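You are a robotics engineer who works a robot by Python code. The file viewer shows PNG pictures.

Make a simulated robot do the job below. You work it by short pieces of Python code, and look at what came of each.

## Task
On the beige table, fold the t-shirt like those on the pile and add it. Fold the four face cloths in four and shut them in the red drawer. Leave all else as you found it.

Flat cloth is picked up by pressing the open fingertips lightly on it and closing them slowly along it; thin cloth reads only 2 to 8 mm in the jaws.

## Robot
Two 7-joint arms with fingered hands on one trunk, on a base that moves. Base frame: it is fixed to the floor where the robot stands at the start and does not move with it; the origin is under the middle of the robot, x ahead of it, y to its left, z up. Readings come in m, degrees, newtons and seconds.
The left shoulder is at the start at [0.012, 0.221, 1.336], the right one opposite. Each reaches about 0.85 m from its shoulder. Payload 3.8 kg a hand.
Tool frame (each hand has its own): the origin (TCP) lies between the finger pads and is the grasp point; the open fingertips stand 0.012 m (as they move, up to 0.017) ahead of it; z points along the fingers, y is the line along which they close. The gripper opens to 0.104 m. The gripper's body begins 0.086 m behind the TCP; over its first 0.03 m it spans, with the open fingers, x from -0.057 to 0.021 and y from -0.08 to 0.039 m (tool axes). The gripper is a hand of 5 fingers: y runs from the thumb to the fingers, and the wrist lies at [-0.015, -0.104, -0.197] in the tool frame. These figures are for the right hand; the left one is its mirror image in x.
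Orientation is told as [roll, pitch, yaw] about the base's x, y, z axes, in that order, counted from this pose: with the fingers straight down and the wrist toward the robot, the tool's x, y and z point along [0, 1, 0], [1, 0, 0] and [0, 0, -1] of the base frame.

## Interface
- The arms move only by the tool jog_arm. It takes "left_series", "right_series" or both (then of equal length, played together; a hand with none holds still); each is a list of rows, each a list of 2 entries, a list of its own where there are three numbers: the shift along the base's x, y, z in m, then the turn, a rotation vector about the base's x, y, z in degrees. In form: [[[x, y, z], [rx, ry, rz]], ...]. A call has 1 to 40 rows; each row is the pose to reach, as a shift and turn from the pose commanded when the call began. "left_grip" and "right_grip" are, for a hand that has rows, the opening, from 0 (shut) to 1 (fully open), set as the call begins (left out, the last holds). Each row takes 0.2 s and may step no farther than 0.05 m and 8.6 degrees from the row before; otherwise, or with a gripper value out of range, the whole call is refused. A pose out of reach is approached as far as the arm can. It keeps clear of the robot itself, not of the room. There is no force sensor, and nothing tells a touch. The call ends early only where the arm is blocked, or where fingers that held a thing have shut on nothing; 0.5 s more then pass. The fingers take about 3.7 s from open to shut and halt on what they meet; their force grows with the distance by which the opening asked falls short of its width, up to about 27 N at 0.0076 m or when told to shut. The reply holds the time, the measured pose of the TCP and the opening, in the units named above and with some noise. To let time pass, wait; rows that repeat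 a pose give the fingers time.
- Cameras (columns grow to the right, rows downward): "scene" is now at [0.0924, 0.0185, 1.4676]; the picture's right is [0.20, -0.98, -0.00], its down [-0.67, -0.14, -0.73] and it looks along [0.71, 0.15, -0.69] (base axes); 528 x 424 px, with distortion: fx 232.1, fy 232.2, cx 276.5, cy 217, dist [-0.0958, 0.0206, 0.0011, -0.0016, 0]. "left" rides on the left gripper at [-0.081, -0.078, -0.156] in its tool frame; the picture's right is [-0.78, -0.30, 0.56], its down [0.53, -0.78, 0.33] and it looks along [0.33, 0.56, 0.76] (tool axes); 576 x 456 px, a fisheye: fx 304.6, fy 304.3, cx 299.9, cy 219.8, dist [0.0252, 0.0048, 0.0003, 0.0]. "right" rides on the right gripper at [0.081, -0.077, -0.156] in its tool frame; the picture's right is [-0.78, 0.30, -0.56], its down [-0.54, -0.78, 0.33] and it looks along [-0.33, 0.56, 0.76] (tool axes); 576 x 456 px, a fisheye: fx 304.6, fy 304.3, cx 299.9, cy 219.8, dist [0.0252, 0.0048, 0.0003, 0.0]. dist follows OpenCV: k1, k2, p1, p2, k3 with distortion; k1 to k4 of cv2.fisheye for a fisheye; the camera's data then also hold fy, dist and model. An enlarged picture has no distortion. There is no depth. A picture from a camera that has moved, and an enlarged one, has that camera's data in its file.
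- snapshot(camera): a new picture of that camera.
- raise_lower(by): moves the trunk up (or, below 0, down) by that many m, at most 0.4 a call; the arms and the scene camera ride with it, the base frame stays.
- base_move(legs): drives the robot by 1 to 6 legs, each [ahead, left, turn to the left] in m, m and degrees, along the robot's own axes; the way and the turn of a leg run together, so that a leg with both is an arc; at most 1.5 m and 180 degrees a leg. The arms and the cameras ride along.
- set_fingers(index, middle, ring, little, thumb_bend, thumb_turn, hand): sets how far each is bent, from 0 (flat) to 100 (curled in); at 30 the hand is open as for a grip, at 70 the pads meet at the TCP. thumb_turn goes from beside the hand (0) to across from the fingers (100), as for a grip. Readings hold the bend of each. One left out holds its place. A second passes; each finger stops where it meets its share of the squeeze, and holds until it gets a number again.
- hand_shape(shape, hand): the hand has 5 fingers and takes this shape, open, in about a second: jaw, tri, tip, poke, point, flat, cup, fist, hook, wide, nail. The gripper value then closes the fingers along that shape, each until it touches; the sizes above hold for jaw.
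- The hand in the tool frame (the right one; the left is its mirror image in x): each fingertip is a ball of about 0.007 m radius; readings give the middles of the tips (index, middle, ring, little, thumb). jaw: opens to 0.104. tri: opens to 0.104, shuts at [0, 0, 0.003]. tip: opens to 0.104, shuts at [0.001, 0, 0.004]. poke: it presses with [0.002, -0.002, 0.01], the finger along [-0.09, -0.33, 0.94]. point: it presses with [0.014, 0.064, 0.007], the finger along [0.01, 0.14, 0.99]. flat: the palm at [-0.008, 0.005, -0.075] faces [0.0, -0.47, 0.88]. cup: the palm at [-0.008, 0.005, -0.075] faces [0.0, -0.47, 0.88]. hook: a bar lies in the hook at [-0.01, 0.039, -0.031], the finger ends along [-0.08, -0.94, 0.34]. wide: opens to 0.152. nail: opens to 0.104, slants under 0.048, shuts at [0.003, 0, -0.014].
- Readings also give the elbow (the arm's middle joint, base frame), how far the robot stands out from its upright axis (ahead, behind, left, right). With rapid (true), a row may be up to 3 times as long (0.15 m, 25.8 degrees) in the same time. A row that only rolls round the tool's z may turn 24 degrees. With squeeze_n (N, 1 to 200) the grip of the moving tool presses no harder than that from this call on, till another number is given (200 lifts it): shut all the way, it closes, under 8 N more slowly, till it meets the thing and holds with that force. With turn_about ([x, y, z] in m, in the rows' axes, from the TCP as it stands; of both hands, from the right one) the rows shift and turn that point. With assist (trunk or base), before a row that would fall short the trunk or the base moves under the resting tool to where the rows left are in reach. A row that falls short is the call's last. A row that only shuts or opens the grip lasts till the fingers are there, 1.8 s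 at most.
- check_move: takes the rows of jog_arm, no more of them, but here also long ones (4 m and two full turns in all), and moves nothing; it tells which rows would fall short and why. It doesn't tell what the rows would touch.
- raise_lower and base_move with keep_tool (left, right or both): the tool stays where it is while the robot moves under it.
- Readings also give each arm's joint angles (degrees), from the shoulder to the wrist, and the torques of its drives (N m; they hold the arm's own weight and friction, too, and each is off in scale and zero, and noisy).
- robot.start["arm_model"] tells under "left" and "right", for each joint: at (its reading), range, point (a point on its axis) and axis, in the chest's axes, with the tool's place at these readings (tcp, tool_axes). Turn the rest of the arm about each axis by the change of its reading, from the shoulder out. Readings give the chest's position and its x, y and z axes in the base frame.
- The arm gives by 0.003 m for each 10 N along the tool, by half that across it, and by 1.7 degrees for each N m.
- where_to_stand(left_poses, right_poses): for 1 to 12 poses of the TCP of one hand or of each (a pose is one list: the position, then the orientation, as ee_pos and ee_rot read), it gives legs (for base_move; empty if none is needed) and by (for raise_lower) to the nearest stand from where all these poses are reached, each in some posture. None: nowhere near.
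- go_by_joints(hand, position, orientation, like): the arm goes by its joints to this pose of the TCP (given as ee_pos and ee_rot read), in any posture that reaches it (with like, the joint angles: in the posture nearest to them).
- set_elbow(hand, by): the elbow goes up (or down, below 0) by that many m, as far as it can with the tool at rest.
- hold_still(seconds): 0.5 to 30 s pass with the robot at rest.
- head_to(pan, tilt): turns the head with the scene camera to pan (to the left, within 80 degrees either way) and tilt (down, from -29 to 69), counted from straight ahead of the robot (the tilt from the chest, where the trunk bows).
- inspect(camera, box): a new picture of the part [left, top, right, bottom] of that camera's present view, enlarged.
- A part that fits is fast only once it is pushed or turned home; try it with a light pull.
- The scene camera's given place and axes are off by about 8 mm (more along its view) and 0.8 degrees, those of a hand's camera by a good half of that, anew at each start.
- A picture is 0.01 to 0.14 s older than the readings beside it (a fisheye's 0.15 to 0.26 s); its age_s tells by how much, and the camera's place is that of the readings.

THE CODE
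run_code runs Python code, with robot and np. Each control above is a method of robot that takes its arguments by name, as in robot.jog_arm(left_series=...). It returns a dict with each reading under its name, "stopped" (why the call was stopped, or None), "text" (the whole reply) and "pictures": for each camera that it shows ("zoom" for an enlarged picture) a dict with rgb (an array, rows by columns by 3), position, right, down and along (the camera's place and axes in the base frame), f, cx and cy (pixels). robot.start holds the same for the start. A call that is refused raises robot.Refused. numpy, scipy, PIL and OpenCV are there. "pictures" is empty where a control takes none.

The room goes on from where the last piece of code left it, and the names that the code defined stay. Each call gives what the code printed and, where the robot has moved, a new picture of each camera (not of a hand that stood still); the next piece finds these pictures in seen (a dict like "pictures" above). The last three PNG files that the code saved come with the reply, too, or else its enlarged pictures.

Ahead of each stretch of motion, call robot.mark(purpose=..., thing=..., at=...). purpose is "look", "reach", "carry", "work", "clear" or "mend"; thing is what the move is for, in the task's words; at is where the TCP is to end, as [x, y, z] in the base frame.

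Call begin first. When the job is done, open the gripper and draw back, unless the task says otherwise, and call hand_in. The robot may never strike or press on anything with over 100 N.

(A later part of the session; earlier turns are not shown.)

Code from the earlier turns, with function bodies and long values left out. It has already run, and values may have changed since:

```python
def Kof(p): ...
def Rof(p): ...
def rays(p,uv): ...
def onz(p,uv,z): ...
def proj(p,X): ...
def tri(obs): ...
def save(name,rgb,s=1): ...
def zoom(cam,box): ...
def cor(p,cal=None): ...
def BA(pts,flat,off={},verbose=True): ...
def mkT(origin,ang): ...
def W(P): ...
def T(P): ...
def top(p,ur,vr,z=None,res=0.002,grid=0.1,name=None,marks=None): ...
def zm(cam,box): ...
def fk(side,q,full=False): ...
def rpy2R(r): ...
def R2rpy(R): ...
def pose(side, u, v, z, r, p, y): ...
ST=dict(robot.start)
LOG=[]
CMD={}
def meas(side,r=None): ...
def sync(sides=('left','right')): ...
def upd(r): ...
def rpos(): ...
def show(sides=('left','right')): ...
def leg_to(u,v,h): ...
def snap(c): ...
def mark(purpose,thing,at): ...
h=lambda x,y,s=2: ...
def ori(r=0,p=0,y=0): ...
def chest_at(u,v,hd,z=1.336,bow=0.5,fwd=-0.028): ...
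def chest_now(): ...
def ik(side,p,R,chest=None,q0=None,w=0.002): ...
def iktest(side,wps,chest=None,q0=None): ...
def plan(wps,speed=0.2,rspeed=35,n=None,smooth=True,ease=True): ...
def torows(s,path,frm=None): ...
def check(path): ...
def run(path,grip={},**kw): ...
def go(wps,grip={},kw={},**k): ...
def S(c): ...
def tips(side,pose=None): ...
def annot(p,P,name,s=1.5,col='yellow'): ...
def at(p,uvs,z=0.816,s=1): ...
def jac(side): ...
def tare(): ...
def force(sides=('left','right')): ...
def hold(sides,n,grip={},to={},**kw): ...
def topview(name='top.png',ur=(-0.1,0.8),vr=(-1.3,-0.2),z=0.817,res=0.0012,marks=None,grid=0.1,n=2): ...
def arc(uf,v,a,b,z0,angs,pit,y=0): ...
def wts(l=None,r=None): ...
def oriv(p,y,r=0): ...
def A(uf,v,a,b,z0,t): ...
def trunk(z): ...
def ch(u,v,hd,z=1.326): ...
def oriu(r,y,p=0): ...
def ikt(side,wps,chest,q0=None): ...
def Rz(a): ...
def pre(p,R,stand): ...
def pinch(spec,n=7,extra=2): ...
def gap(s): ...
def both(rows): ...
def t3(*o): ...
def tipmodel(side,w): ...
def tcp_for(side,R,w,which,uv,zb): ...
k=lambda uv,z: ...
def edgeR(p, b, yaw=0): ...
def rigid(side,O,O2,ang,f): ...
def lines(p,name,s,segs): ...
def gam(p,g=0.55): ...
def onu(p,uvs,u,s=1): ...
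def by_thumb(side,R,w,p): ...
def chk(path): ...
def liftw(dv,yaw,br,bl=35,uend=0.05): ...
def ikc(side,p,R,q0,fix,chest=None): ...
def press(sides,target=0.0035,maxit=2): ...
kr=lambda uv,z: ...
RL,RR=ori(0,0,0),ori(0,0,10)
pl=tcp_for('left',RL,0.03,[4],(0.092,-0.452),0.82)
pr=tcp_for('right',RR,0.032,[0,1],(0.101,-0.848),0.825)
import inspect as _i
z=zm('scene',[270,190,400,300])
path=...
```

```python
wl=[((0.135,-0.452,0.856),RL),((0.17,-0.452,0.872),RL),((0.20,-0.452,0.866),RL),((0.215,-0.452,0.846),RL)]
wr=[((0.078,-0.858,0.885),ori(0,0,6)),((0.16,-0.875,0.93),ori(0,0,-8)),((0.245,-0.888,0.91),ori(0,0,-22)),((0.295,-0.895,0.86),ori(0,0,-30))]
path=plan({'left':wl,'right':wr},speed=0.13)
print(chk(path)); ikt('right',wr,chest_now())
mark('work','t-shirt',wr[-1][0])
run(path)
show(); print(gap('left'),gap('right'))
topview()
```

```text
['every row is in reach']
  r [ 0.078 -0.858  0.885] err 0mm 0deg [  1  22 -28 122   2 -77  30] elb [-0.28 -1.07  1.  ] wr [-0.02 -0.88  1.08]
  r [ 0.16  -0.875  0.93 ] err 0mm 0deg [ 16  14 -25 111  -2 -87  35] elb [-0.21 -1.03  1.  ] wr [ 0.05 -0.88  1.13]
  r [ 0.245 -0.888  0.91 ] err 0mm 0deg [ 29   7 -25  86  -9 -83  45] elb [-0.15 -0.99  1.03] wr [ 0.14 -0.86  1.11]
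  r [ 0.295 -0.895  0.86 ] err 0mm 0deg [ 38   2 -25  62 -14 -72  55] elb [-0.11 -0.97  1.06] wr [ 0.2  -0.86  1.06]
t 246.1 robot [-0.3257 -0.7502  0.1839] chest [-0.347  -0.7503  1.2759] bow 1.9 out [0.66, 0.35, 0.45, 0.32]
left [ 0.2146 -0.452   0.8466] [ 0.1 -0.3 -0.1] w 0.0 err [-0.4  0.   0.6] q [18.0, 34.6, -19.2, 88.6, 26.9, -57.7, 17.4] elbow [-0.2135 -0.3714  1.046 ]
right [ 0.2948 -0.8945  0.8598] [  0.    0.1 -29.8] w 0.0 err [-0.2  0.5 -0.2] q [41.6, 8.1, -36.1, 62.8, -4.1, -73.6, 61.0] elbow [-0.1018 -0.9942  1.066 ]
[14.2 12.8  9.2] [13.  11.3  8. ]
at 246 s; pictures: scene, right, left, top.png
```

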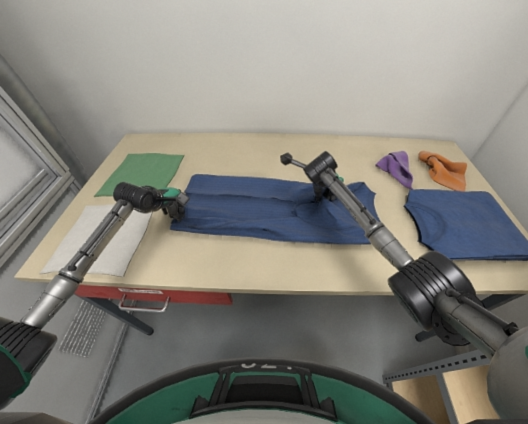

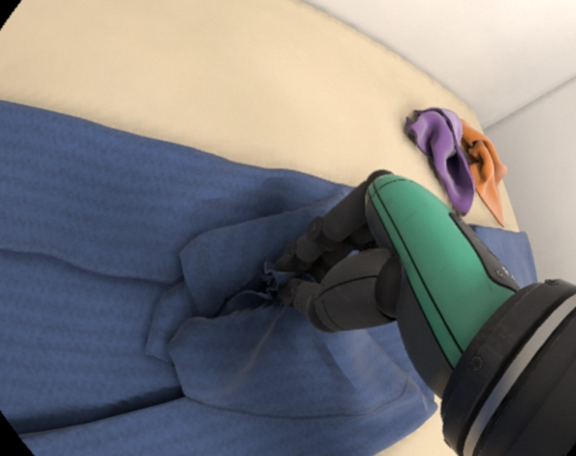

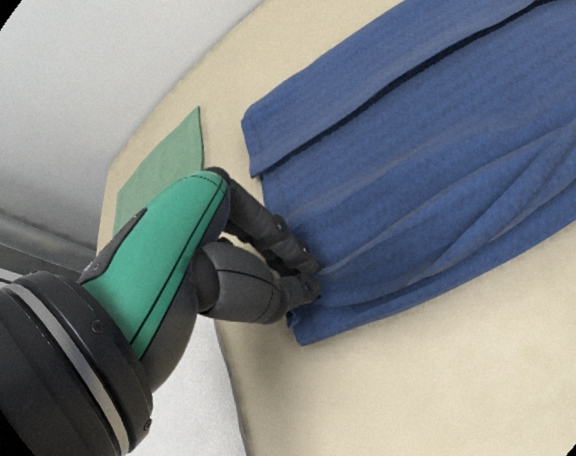

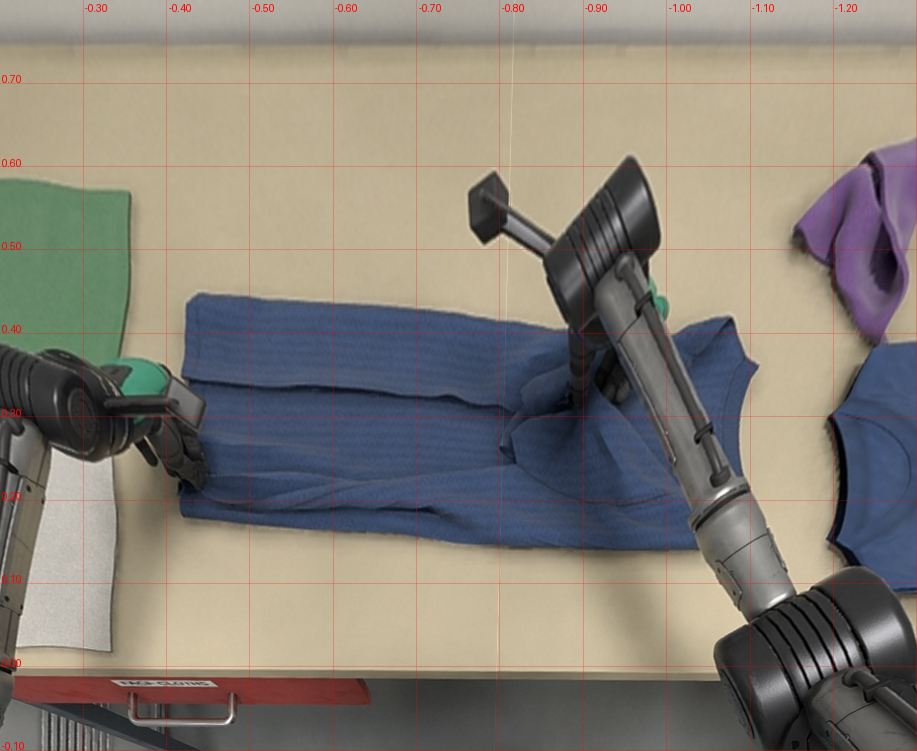

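```python
RRn=CMD['right'][1]; y=RRn[:,1]; p0=CMD['right'][0].copy()
wl=[((0.226,-0.452,0.842),RL),((0.25,-0.452,0.840),RL),((0.275,-0.452,0.838),RL),((0.298,-0.452,0.838),RL),((0.305,-0.452,0.875),RL)]
wr=[(p0+y*0.006+[0,0,-0.005],RRn),(p0+y*0.013+[0,0,-0.006],RRn),(p0+y*0.02+[0,0,-0.004],RRn),(p0+y*0.024+[0,0,0.012],RRn),(p0+y*0.02+[0,0,0.06],RRn)]
path=plan({'left':wl,'right':wr},speed=0.06)
print(len(path['left']),chk(path))
mark('clear','t-shirt',wr[-1][0])
run(path,grip={'left':0.3,'right':0.35})
show()
topview()
```

```text
13 ['every row is in reach']
t 249.8 robot [-0.3258 -0.7501  0.1839] chest [-0.3469 -0.7504  1.2758] bow 1.9 out [0.7, 0.35, 0.41, 0.32]
left [ 0.305  -0.4519  0.8753] [ 0.1 -0.3 -0.1] w 0.0327 err [-0.   0.1  0.3] q [38.1, 26.1, -23.0, 65.4, 28.4, -56.8, 8.9] elbow [-0.1287 -0.4108  1.0749]
right [ 0.3111 -0.9051  0.9204] [  0.1   0.1 -29.9] w 0.0366 err [-1.3 -0.1  0.4] q [46.0, 8.7, -33.3, 65.8, -1.8, -79.5, 56.2] elbow [-0.0865 -0.999   1.0831]
at 250 s; pictures: scene, right, left, top.png
```

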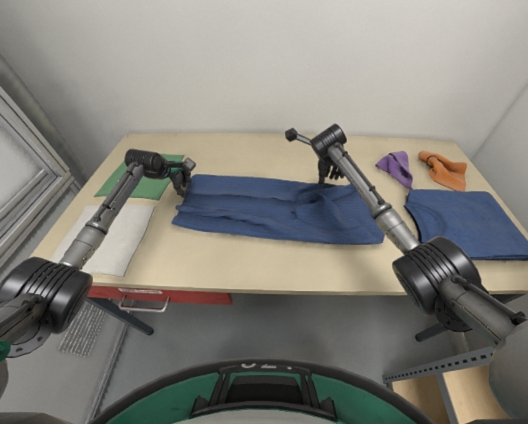

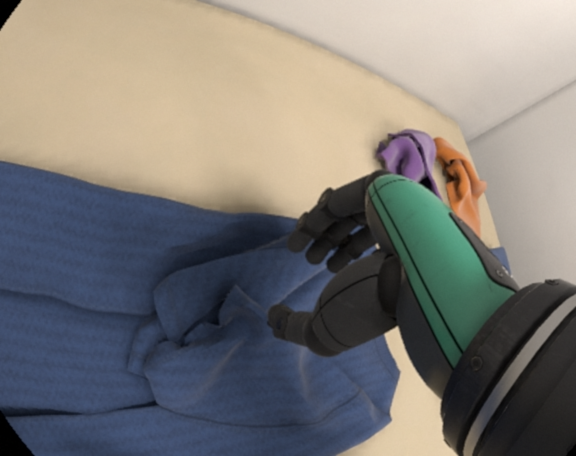

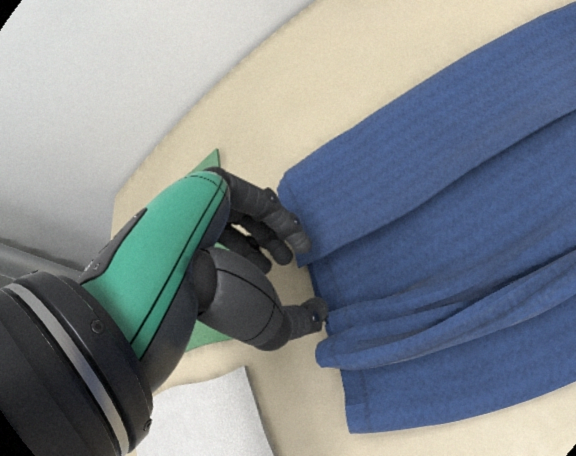

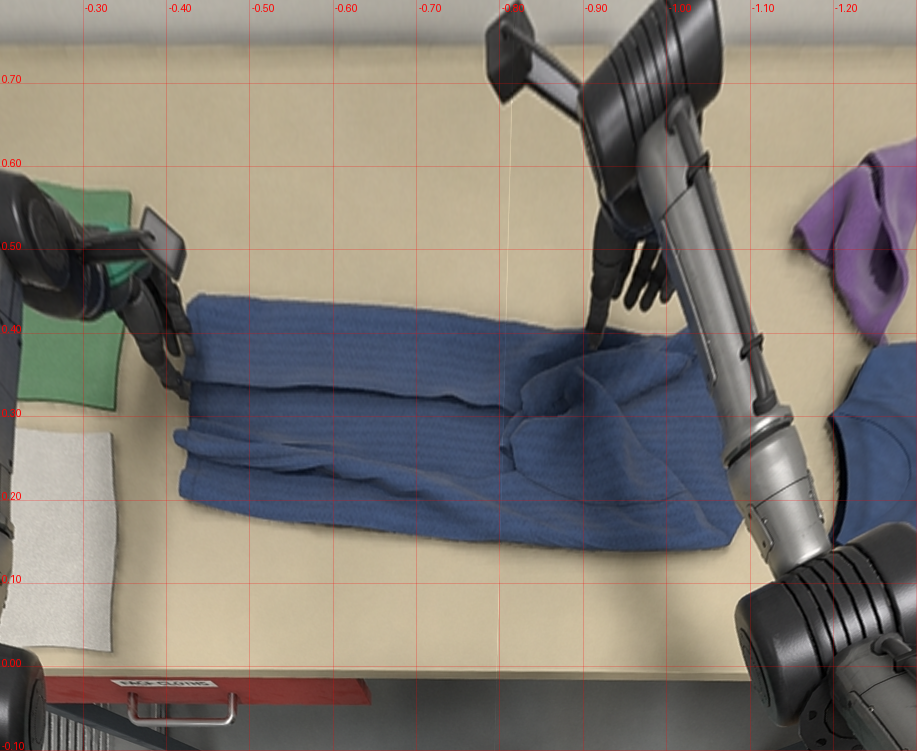

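```python
z1=zm('scene',[160,165,280,255]); save('z1.png',gam(z1,0.7)['rgb'],2)
z2=zm('left',[290,200,576,440]); save('z2.png',gam(z2,0.8)['rgb'],1.5)
z3=zm('scene',[270,160,400,260]); save('z3.png',gam(z3,0.7)['rgb'],2)
```

```text
at 250 s; pictures: z1.png, z2.png, z3.png
```

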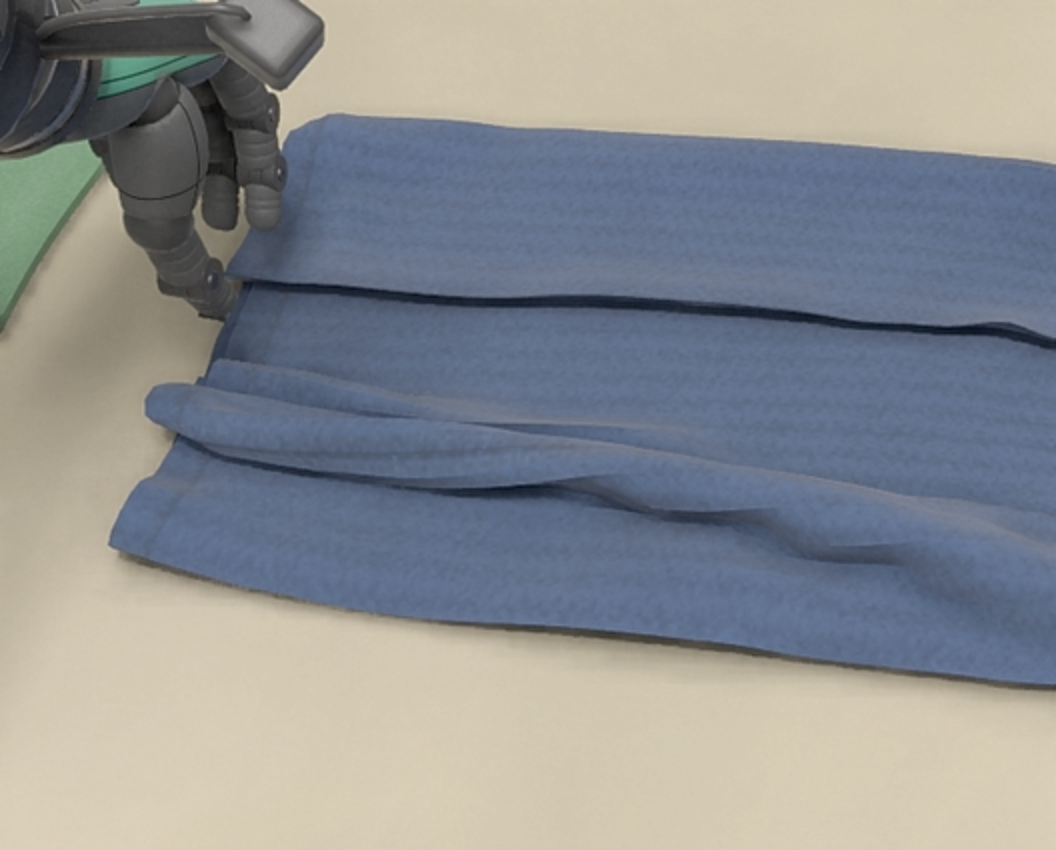

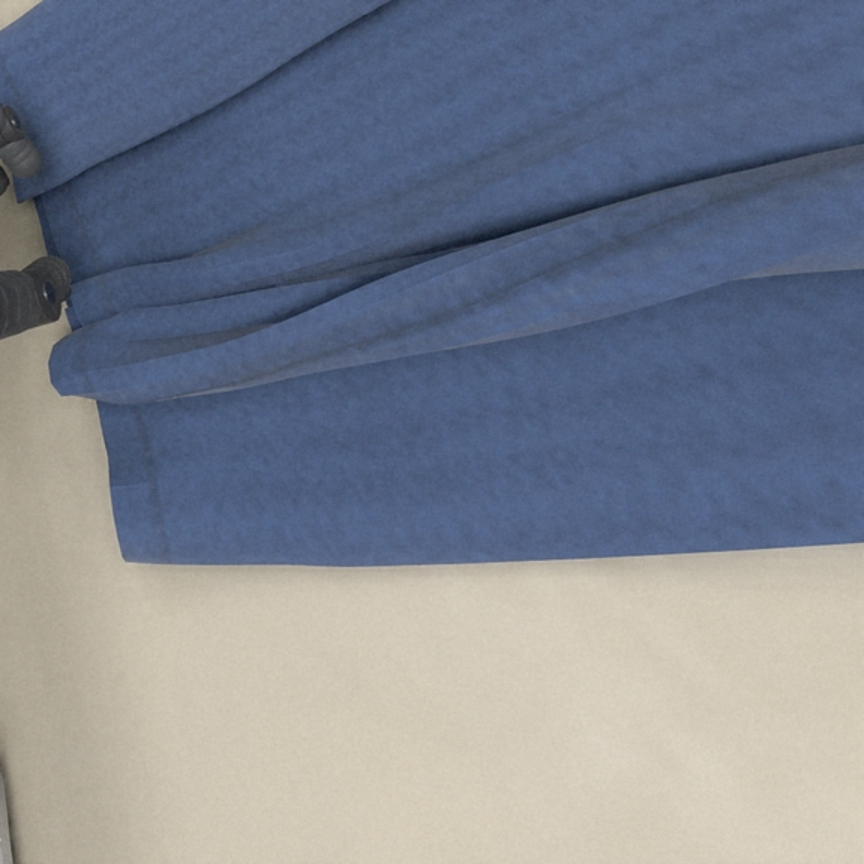

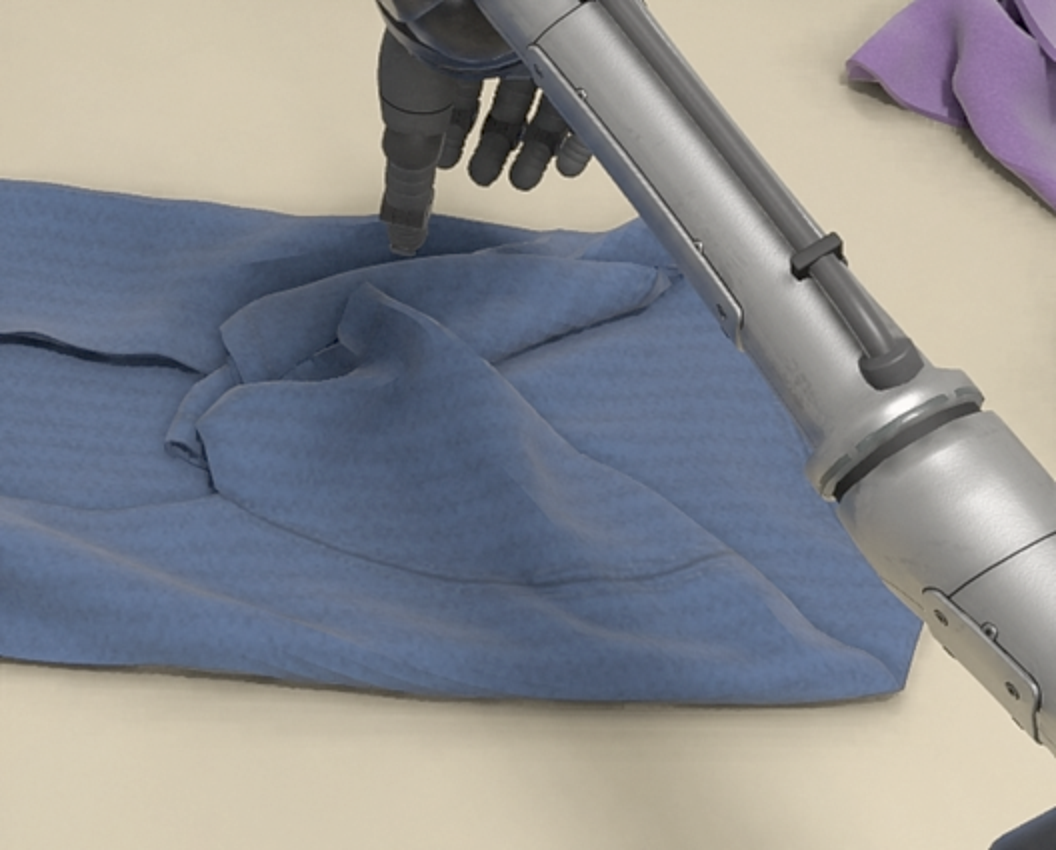

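```python
def thumb_pose(side,R,w,uv,zb): return by_thumb(side,R,w,[uv[0],uv[1],zb+0.007])
Ra=ori(0,-8,0); 
p0=thumb_pose('left',Ra,0.013,(0.197,-0.478),0.822)
print(p0, p0+tipmodel('left',0.013)@Ra.T)
mark('mend','t-shirt',p0)
path=plan({'left':[(p0+[0.01,0.002,0.045],Ra),(p0+[0,0,0.012],Ra),(p0,Ra)]},speed=0.12)
run(path,grip={'left':0.13})
press(['left'],target=0.003)
show(['left']); print(tips('left'))
```

```text
[ 0.2109 -0.478   0.834 ] [[ 0.2249 -0.484   0.8319]
 [ 0.2249 -0.467   0.8319]
 [ 0.2253 -0.4505  0.836 ]
 [ 0.2245 -0.435   0.849 ]
 [ 0.197  -0.478   0.829 ]]
give {'left': np.float64(1.2)}
t 251.6 robot [-0.3257 -0.7502  0.1839] chest [-0.3475 -0.7505  1.2763] bow 1.9 out [0.69, 0.35, 0.45, 0.32]
left [ 0.2104 -0.478   0.8352] [ 0.  -8.1  0.3] w 0.012 err [-0.5 -0.   1.2] q [11.8, 32.8, -19.7, 92.8, 17.1, -49.0, 24.3] elbow [-0.2385 -0.3793  1.0329]
[[ 0.225  -0.4839  0.8332]
 [ 0.2247 -0.4667  0.8329]
 [ 0.2241 -0.45    0.8367]
 [ 0.2245 -0.4351  0.8515]
 [ 0.1975 -0.4766  0.8302]]
at 252 s; pictures: scene, left
```

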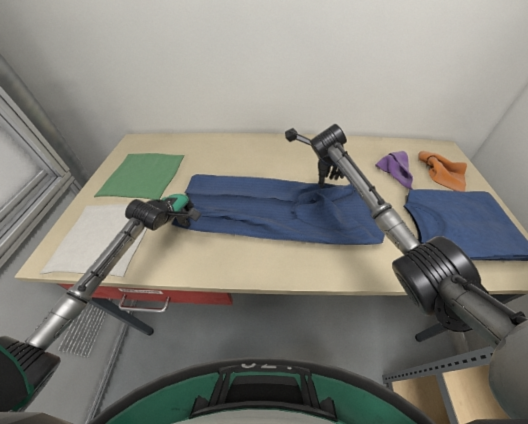

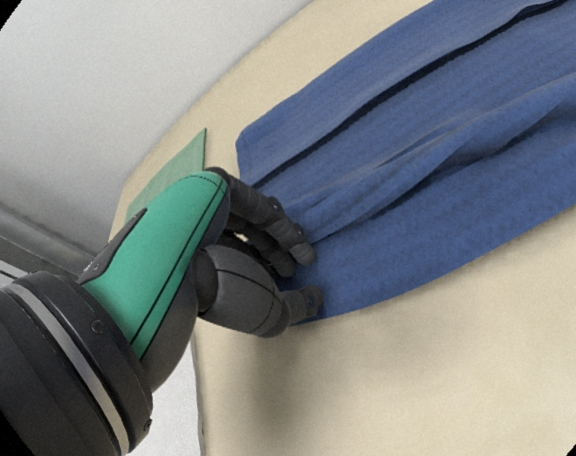

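```python
N=14; path={'left':[]}
for i in range(1,N+1):
    f=i/N; w=0.013+f*0.077
    # keep the fingers about 3.5 mm above the thumb
    ang=-np.degrees(np.arctan(0.0045/(w+0.015)))
    R=ori(0,ang,0); path['left'].append((thumb_pose('left',R,w,(0.197-0.014*f,-0.478),0.8205),R))
p,R=path['left'][-1]
path['left']+=[(p,R),(p+[0.003,0,0.015],R),(p+[0.006,0,0.04],R)]
mark('mend','t-shirt',p)
run(path,grip={'left':0.865})
show(['left'])
z1=zm('scene',[160,165,280,255]); save('z1.png',gam(z1,0.7)['rgb'],1.5)
topview()
```

```text
t 255.4 robot [-0.3257 -0.7502  0.1839] chest [-0.3473 -0.7505  1.2762] bow 1.9 out [0.69, 0.35, 0.44, 0.32]
left [ 0.2415 -0.4782  0.8729] [ 0.1 -2.8  0.2] w 0.0904 err [-0.3 -0.2  0.1] q [22.9, 31.5, -21.3, 87.9, 23.4, -59.4, 19.7] elbow [-0.1921 -0.3856  1.0471]
at 255 s; pictures: scene, left, z1.png, top.png
```

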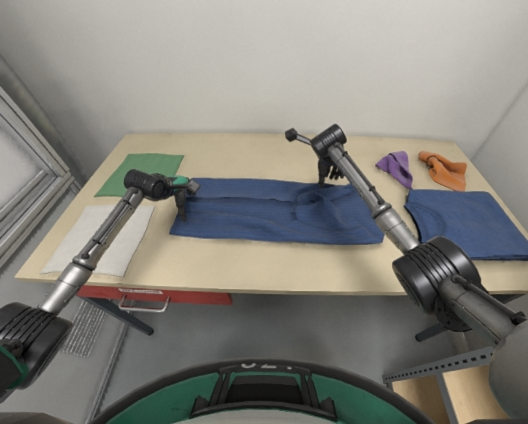

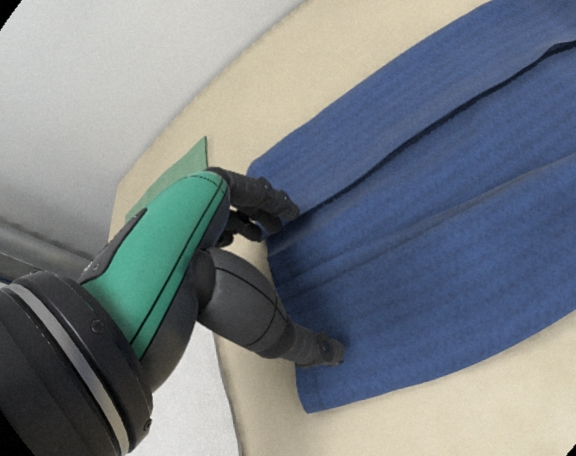

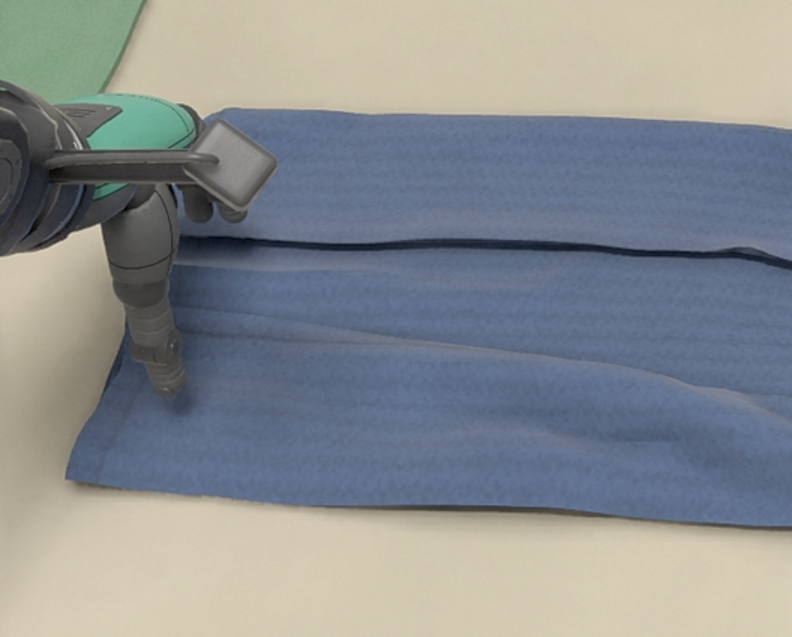

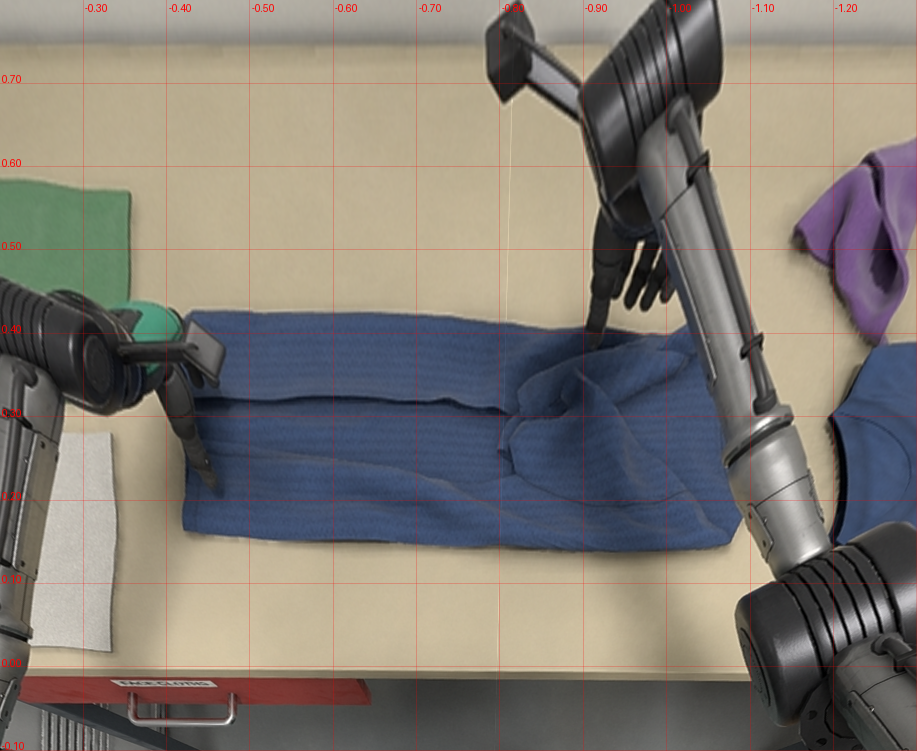

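```python
stand=(-0.256,-0.86,-30)
RL=ori(0,0,-50); RR=ori(0,0,42)
gl=tcp_for('left',RL,0.032,[0,1],(0.402,-1.066),0.822); gr=tcp_for('right',RR,0.032,[4],(0.157,-1.066),0.822)
print(gl,gr)
C=ch(*stand,1.276)
ql=ikt('left',[(gl+[0,0,0.1],RL),(gl,RL),((0.385,-0.87,0.99),RL)],C,np.array(ST['left_joint angles']) if 'left_joint angles' in ST else None)
qr=ikt('right',[(gr+[0,0,0.1],RR),(gr,RR),((0.19,-0.87,0.99),RR)],C,np.array(ST['right_joint angles']) if 'right_joint angles' in ST else None)
print([k for k in ST.keys()])
print(pre(gl+[0,0,0.1],RL,stand),pre(gr+[0,0,0.1],RR,stand))
print(len(LOG), type(LOG[-1]))
```

```text
[ 0.3853 -1.05    0.833 ] [ 0.1748 -1.0499  0.833 ]
  l [ 0.385 -1.05   0.933] err 0mm 0deg [ 47  16 -28  65  33 -64  -3] elb [ 0.1  -0.73  1.09] wr [ 0.33 -0.96  1.13]
  l [ 0.385 -1.05   0.833] err 0mm 0deg [ 46  12 -30  49  33 -49  -9] elb [ 0.08 -0.75  1.08] wr [ 0.33 -0.96  1.03]
  l [ 0.385 -0.87   0.99 ] err 0mm 0deg [ 31  39 -12  91  49 -75  -9] elb [ 0.08 -0.59  1.09] wr [ 0.33 -0.78  1.19]
  r [ 0.175 -1.05   0.933] err 0mm 0deg [ 37  11 -41  89  49 -76 -28] elb [-0.21 -1.19  1.05] wr [ 0.11 -1.13  1.13]
  r [ 0.175 -1.05   0.833] err 0mm 0deg [ 33  10 -44  77  48 -63 -37] elb [-0.22 -1.17  1.03] wr [ 0.11 -1.13  1.03]
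  r [ 0.19 -0.87  0.99] err 0mm 0deg [ 41 -10 -52  87  34 -80 -10] elb [-0.15 -1.1   1.06] wr [ 0.12 -0.95  1.19]
['stopped', 'text', 't', 'left_ee_pos', 'left_ee_rot', 'left_gripper_width', 'left_shape', 'left_bend', 'left_fingertips', 'left_joint angles', 'left_joint torques', 'left_elbow', 'right_ee_pos', 'right_ee_rot', 'right_gripper_width', 'right_shape', 'right_bend', 'right_fingertips', 'right_joint angles', 'right_joint torques', 'right_elbow', 'trunk travel left (down, up)', 'robot x, y, heading', 'stands out', 'chest position', 'chest axes', 'head pan, tilt', 'pictures', 'arm_model', "left joints allow a turn about the tool's z of", "right joints allow a turn about the tool's z of", 'stopped in leg 1', 'left hand out of reach, approached as far as the arm can', 'right hand out of reach, approached as far as the arm can', 'stopped in row 5 (left hand)']
(array([ 0.3242, -0.592 ,  0.933 ]), array([[ 0.339 ,  0.9408,  0.    ],
       [ 0.9408, -0.339 ,  0.    ],
       [ 0.    ,  0.    , -1.    ]])) (array([ 0.1422, -0.6977,  0.933 ]), array([[-0.952,  0.306,  0.   ],
       [ 0.306,  0.952,  0.   ],
       [ 0.   ,  0.   , -1.   ]]))
97 <class 'dict'>
at 255 s; pictures: none, as the robot has not moved
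```

```python
a=pre(gl+[0,0,0.08],RL,stand); b=pre(gr+[0,0,0.08],RR,stand)
path=plan({'left':[((0.27,-0.51,0.91),ori(0,0,-7)),a],'right':[((0.24,-0.84,0.935),ori(0,0,10)),b]},speed=0.2,rspeed=60)
print(len(path['left']),chk(path))
mark('reach','t-shirt',gr)
run(path,grip={'left':0.31,'right':0.31})
show()
r=rpos(); D=Rz(stand[2]-r[2])
for s in ['left','right']:
    print(s, D@(T(np.array(ST[s+'_elbow']))-[r[0],r[1],0])+[stand[0],stand[1],0])
```

```text
14 ['every row is in reach']
t 258.9 robot [-0.3258 -0.7501  0.1839] chest [-0.3475 -0.7504  1.2766] bow 1.9 out [0.72, 0.35, 0.36, 0.35]
left [ 0.3239 -0.5912  0.9134] [  0.1  -0.2 -19.8] w 0.0329 err [-0.3  0.8  0.4] q [47.1, 16.4, -30.5, 61.7, 34.2, -60.2, -3.1] elbow [-0.0895 -0.4603  1.093 ]
right [ 0.1412 -0.6978  0.9139] [-0.1 -0.3 72.3] w 0.034 err [-1.  -0.1  0.9] q [40.0, 15.2, -48.2, 87.3, 54.0, -69.1, -27.0] elbow [-0.1135 -1.026   1.0611]
left [ 0.094  -0.7283  1.093 ]
right [-0.2112 -1.2052  1.0611]
at 259 s; pictures: scene, right, left
```

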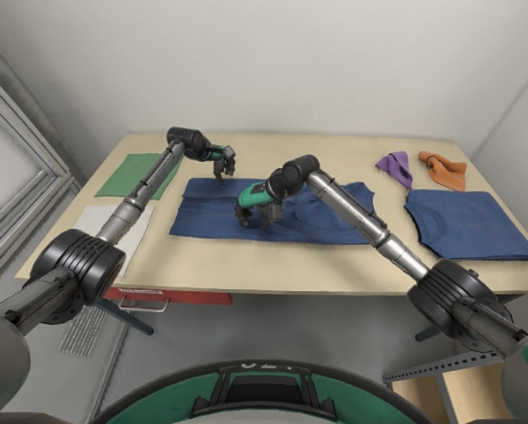

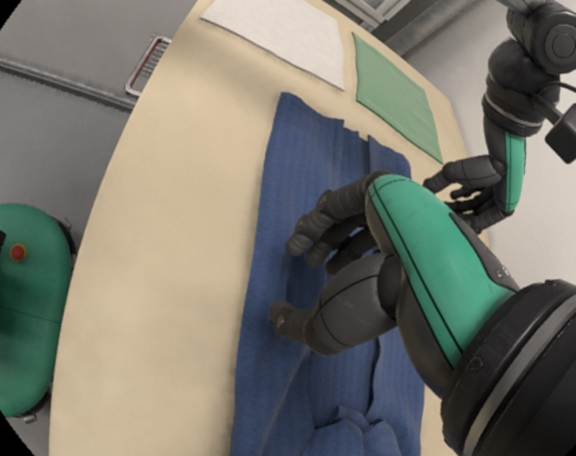

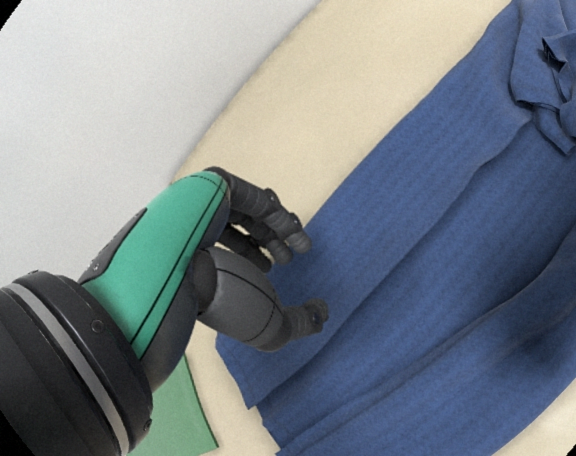

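```python
topview(ur=(0.05,0.5),vr=(-1.25,-0.7),res=0.0006,grid=0.05,z=0.821,n=1)
z3=zm('scene',[320,165,410,255]); save('z3.png',gam(z3,0.7)['rgb'],1.6)
```

```text
at 259 s; pictures: top.png, z3.png
```

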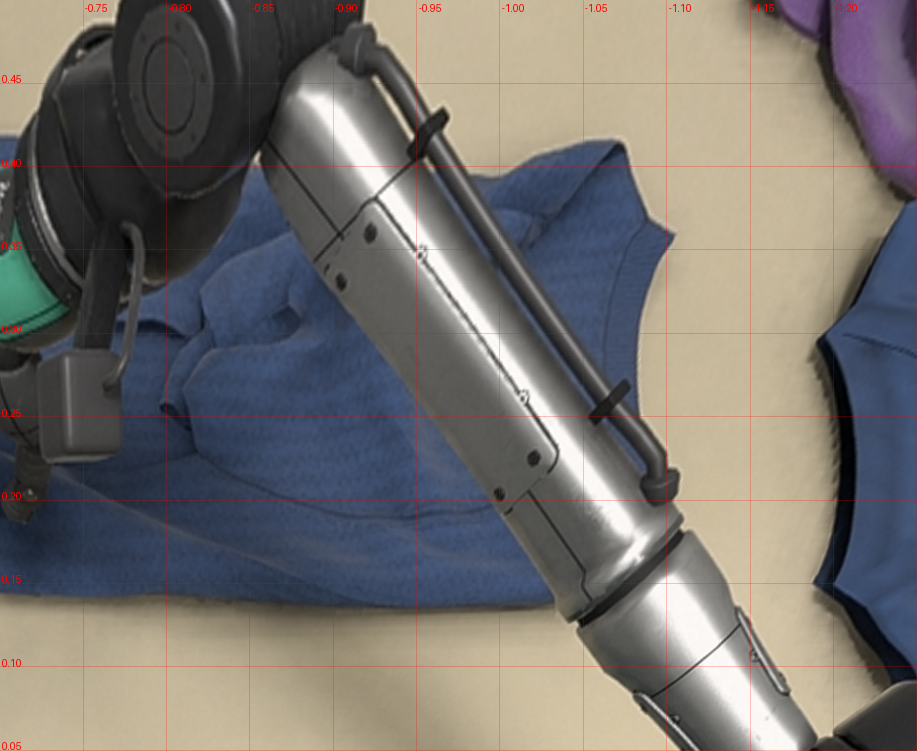

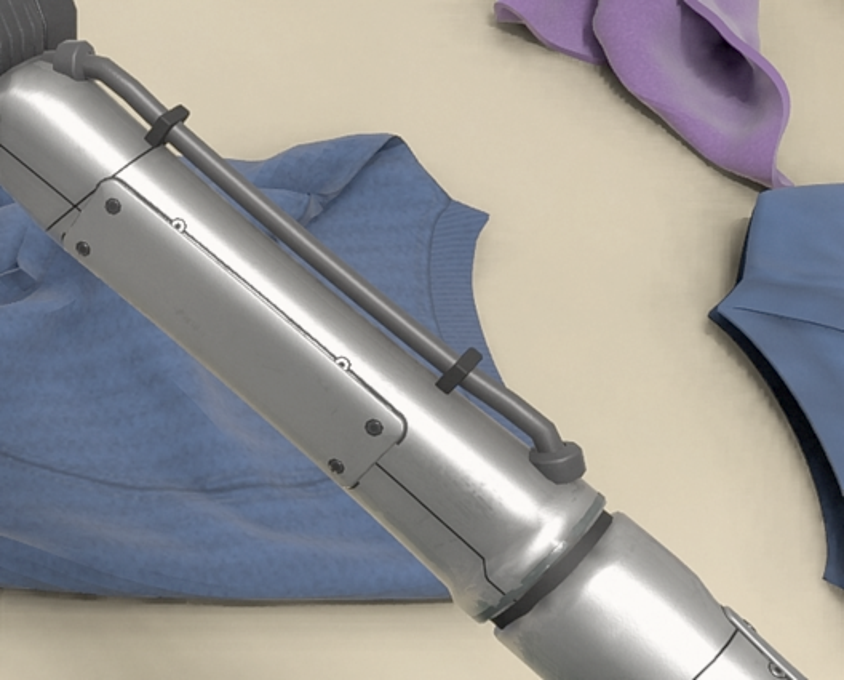

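```python
stand=(-0.256,-0.85,-30)
mark('reach','t-shirt',gr)
upd(robot.base_move(legs=[leg_to(*stand)])); sync(); print(ST['stopped']); show()
for s in ['left','right']:
    p=snap(s); t=np.array([gl,gr][s=='right'])+tipmodel(s,0.032)@[RL,RR][s=='right'].T; t[:,2]=0.821
    annot(gam(p,0.7),t[[0,1,2,4]],s+'.png',1.6)
```

```text
None
t 260.9 robot [ -0.2572  -0.854  -30.1161] chest [-0.275  -0.841   1.2765] bow 1.8 out [0.72, 0.38, 0.36, 0.35]
left [ 0.3854 -1.0408  0.9136] [  0.1  -0.3 -49.9] w 0.0329 err [0. 0. 0.] q [47.1, 16.4, -30.6, 61.7, 34.2, -60.2, -3.1] elbow [ 0.0941 -0.7219  1.0933]
right [ 0.1747 -1.0415  0.9144] [-0.1  0.1 42.1] w 0.034 err [0. 0. 0.] q [40.2, 15.0, -48.2, 87.0, 53.9, -69.3, -26.8] elbow [-0.21   -1.1983  1.0621]
at 261 s; pictures: scene, right, left, left.png, right.png
```

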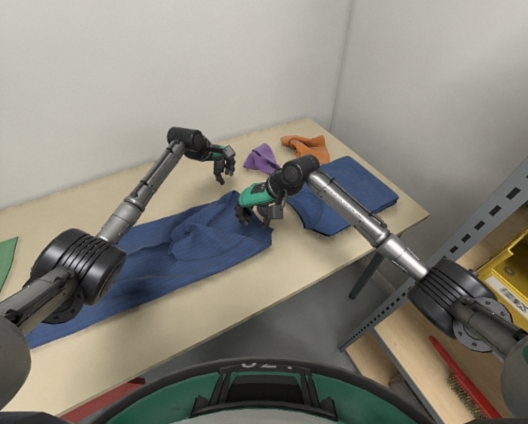

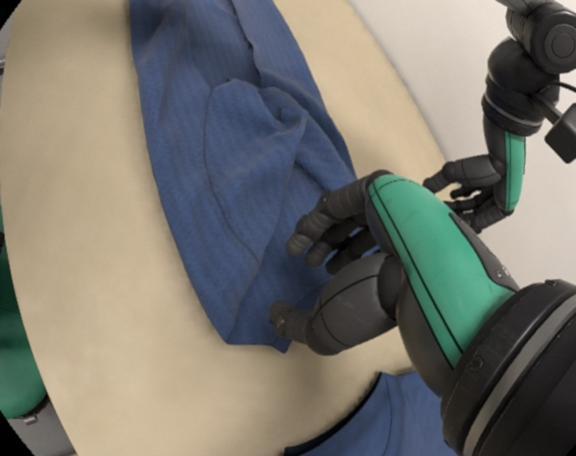

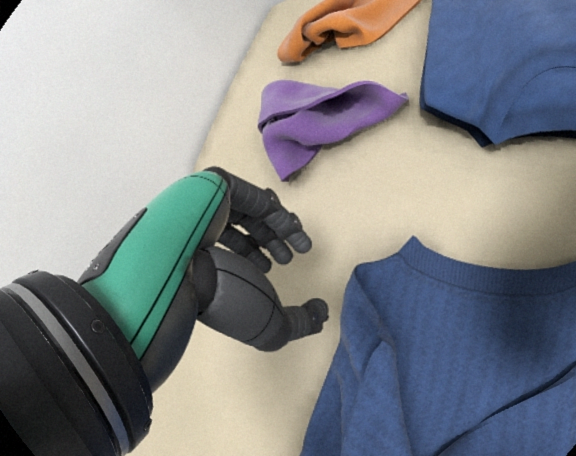

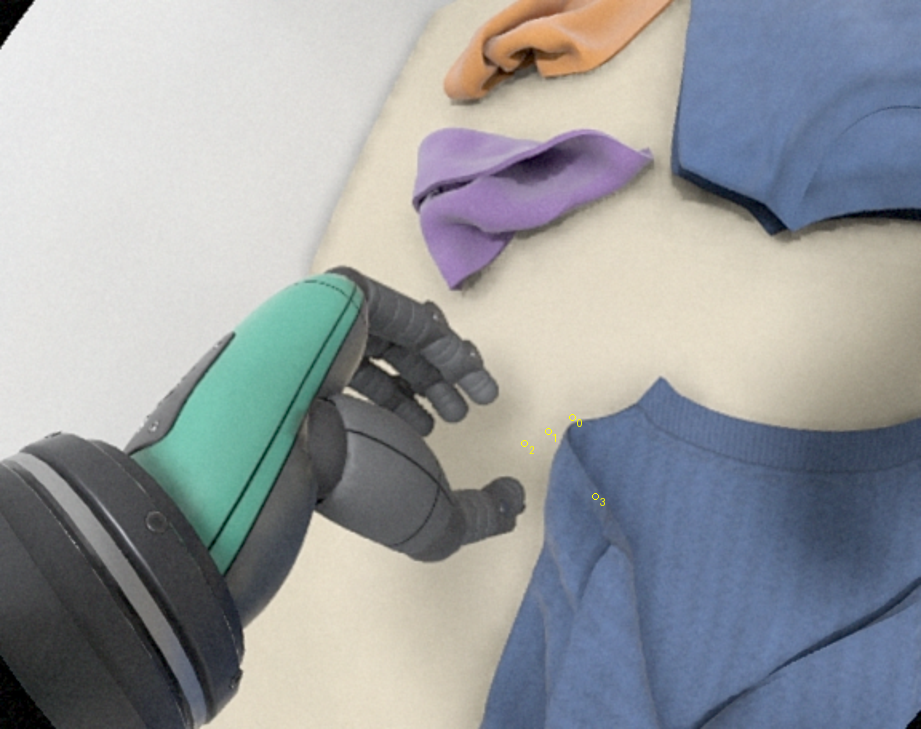

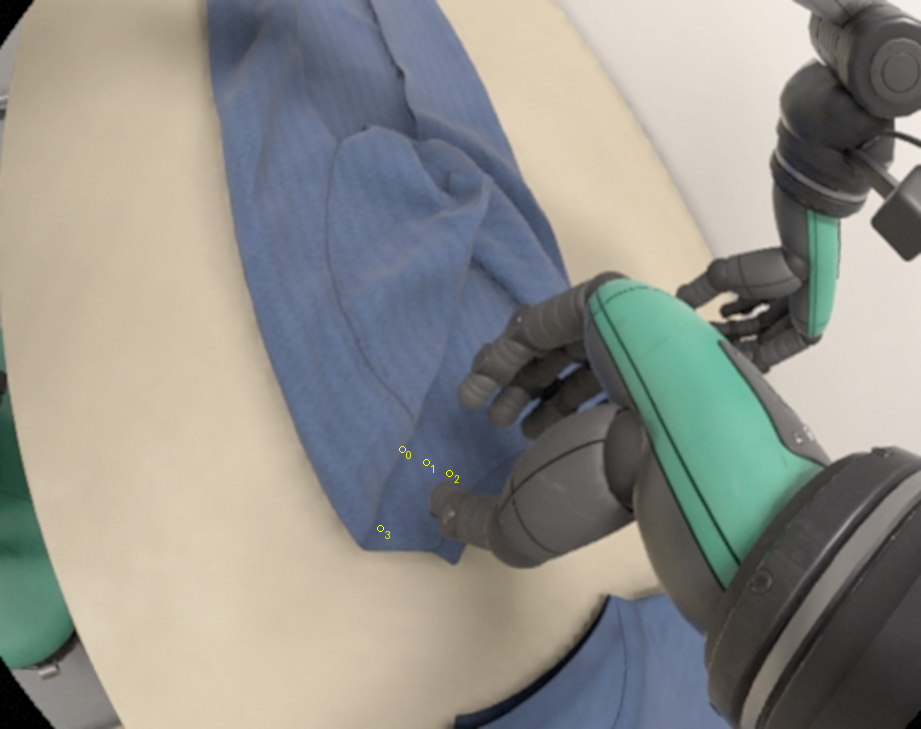

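```python
pL=snap('left'); pR=snap('right')
print(at(pL,[(570,428),(661,378),(548,500),(610,540)],0.821,1.6))
print(at(pL,[(570,428)],0.83,1.6))
print(at(pR,[(365,548),(457,563),(415,420),(300,430)],0.821,1.6))
```

```text
[[ 0.3955 -1.065   0.821 ]
 [ 0.3492 -1.1005  0.821 ]
 [ 0.3971 -1.0226  0.821 ]
 [ 0.3556 -1.0111  0.821 ]]
[[ 0.3911 -1.0639  0.83  ]]
[[ 0.1442 -1.0717  0.821 ]
 [ 0.1913 -1.104   0.821 ]
 [ 0.2031 -1.017   0.821 ]
 [ 0.1355 -1.0011  0.821 ]]
at 261 s; pictures: none, as the robot has not moved
```

```python
gl=tcp_for('left',RL,0.032,[0,1],(0.382,-1.064),0.8185); gr=tcp_for('right',RR,0.032,[4],(0.156,-1.068),0.8185)
mark('reach','t-shirt',gr)
go({'left':[(gl+[0,0,0.02],RL),(gl,RL)],'right':[(gr+[0,0,0.02],RR),(gr,RR)]},speed=0.1)
press(['left','right'],target=0.0035)
show()
for s in ['left','right']:
    save(s+'.png',gam(zm(s,[200,170,420,390]),0.7)['rgb'],1.3)
```

```text
give {'left': np.float64(1.1), 'right': np.float64(1.2)}
give {'left': np.float64(3.5), 'right': np.float64(3.0)}
t 263.1 robot [ -0.2572  -0.854  -30.1161] chest [-0.2761 -0.8422  1.2766] bow 1.8 out [0.7, 0.38, 0.36, 0.34]
left [ 0.3658 -1.0488  0.8306] [  0.   -0.1 -49.9] w 0.0304 err [ 0.5 -0.8  3.5] q [43.3, 12.4, -32.2, 52.5, 32.2, -49.0, -4.7] elbow [ 0.0749 -0.734   1.076 ]
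right [ 0.1744 -1.0516  0.8302] [-0.2 -0.3 42.2] w 0.0306 err [0.6 0.3 3. ] q [36.2, 13.3, -49.6, 75.5, 54.6, -59.2, -36.5] elbow [-0.2186 -1.1827  1.047 ]
at 263 s; pictures: scene, right, left, left.png, right.png
```

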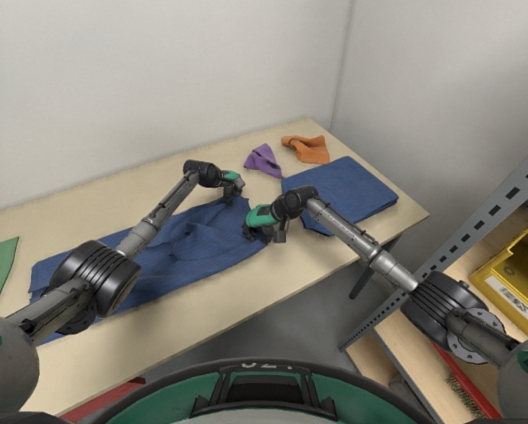

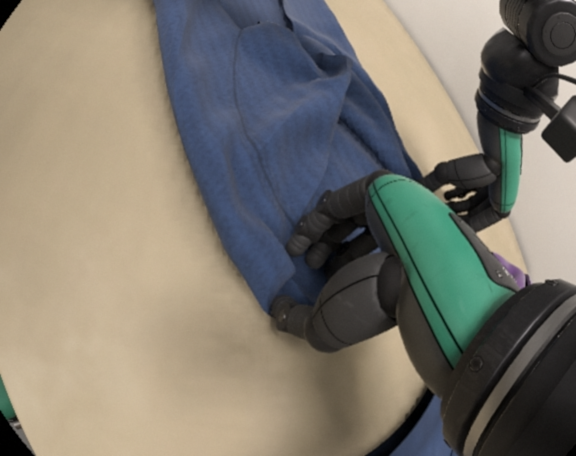

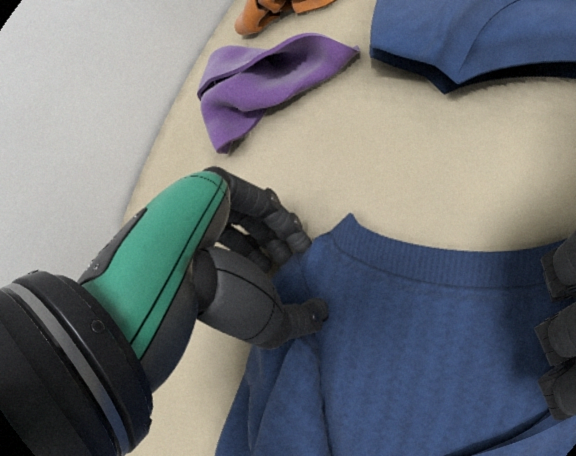

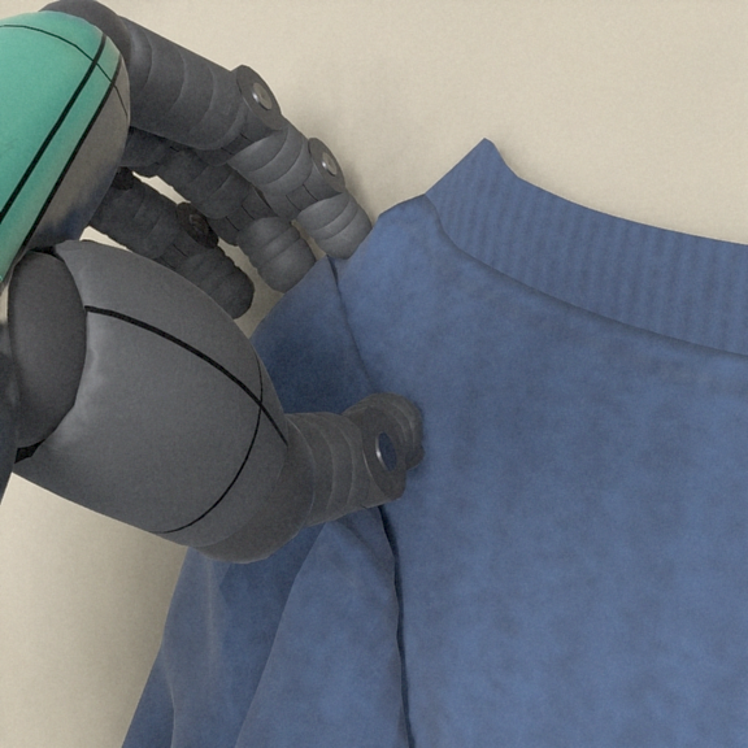

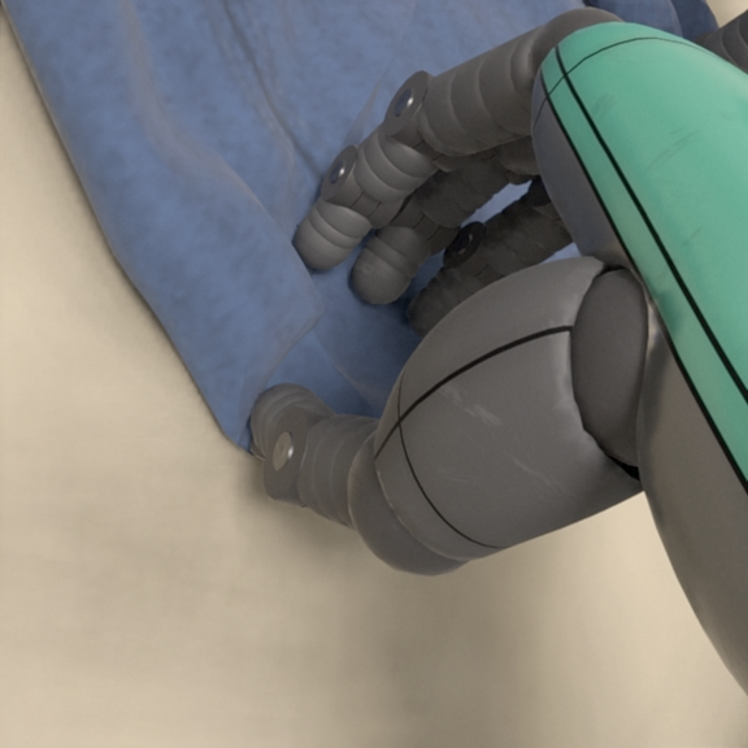

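```python
mark('work','t-shirt',CMD['right'][0])
pinch({'left':(-0.010,CMD['left'][0][2]),'right':(0.010,CMD['right'][0][2])},n=6,extra=2)
show(); print(gap('left'),gap('right'))
for s in ['left','right']:
    save(s+'.png',gam(zm(s,[200,170,420,390]),0.7)['rgb'],1.1)
```

```text
t 265.2 robot [ -0.2572  -0.854  -30.1161] chest [-0.2768 -0.8423  1.2764] bow 1.8 out [0.68, 0.38, 0.36, 0.34]
left [ 0.3583 -1.0417  0.8305] [  0.   -0.3 -50. ] w 0.0 err [-0.6 -1.3  3.4] q [40.8, 14.1, -32.0, 57.0, 31.8, -50.1, -3.6] elbow [ 0.0706 -0.7219  1.068 ]
right [ 0.1815 -1.0449  0.8307] [-0.2 -0.3 42.2] w 0.0062 err [0.2 0.3 3.5] q [37.0, 11.7, -50.0, 73.7, 54.1, -59.0, -36.4] elbow [-0.2111 -1.1768  1.0491]
[ 7.8 10.2  6.1] [13.9  6.   6.3]
at 266 s; pictures: scene, right, left, left.png, right.png
```

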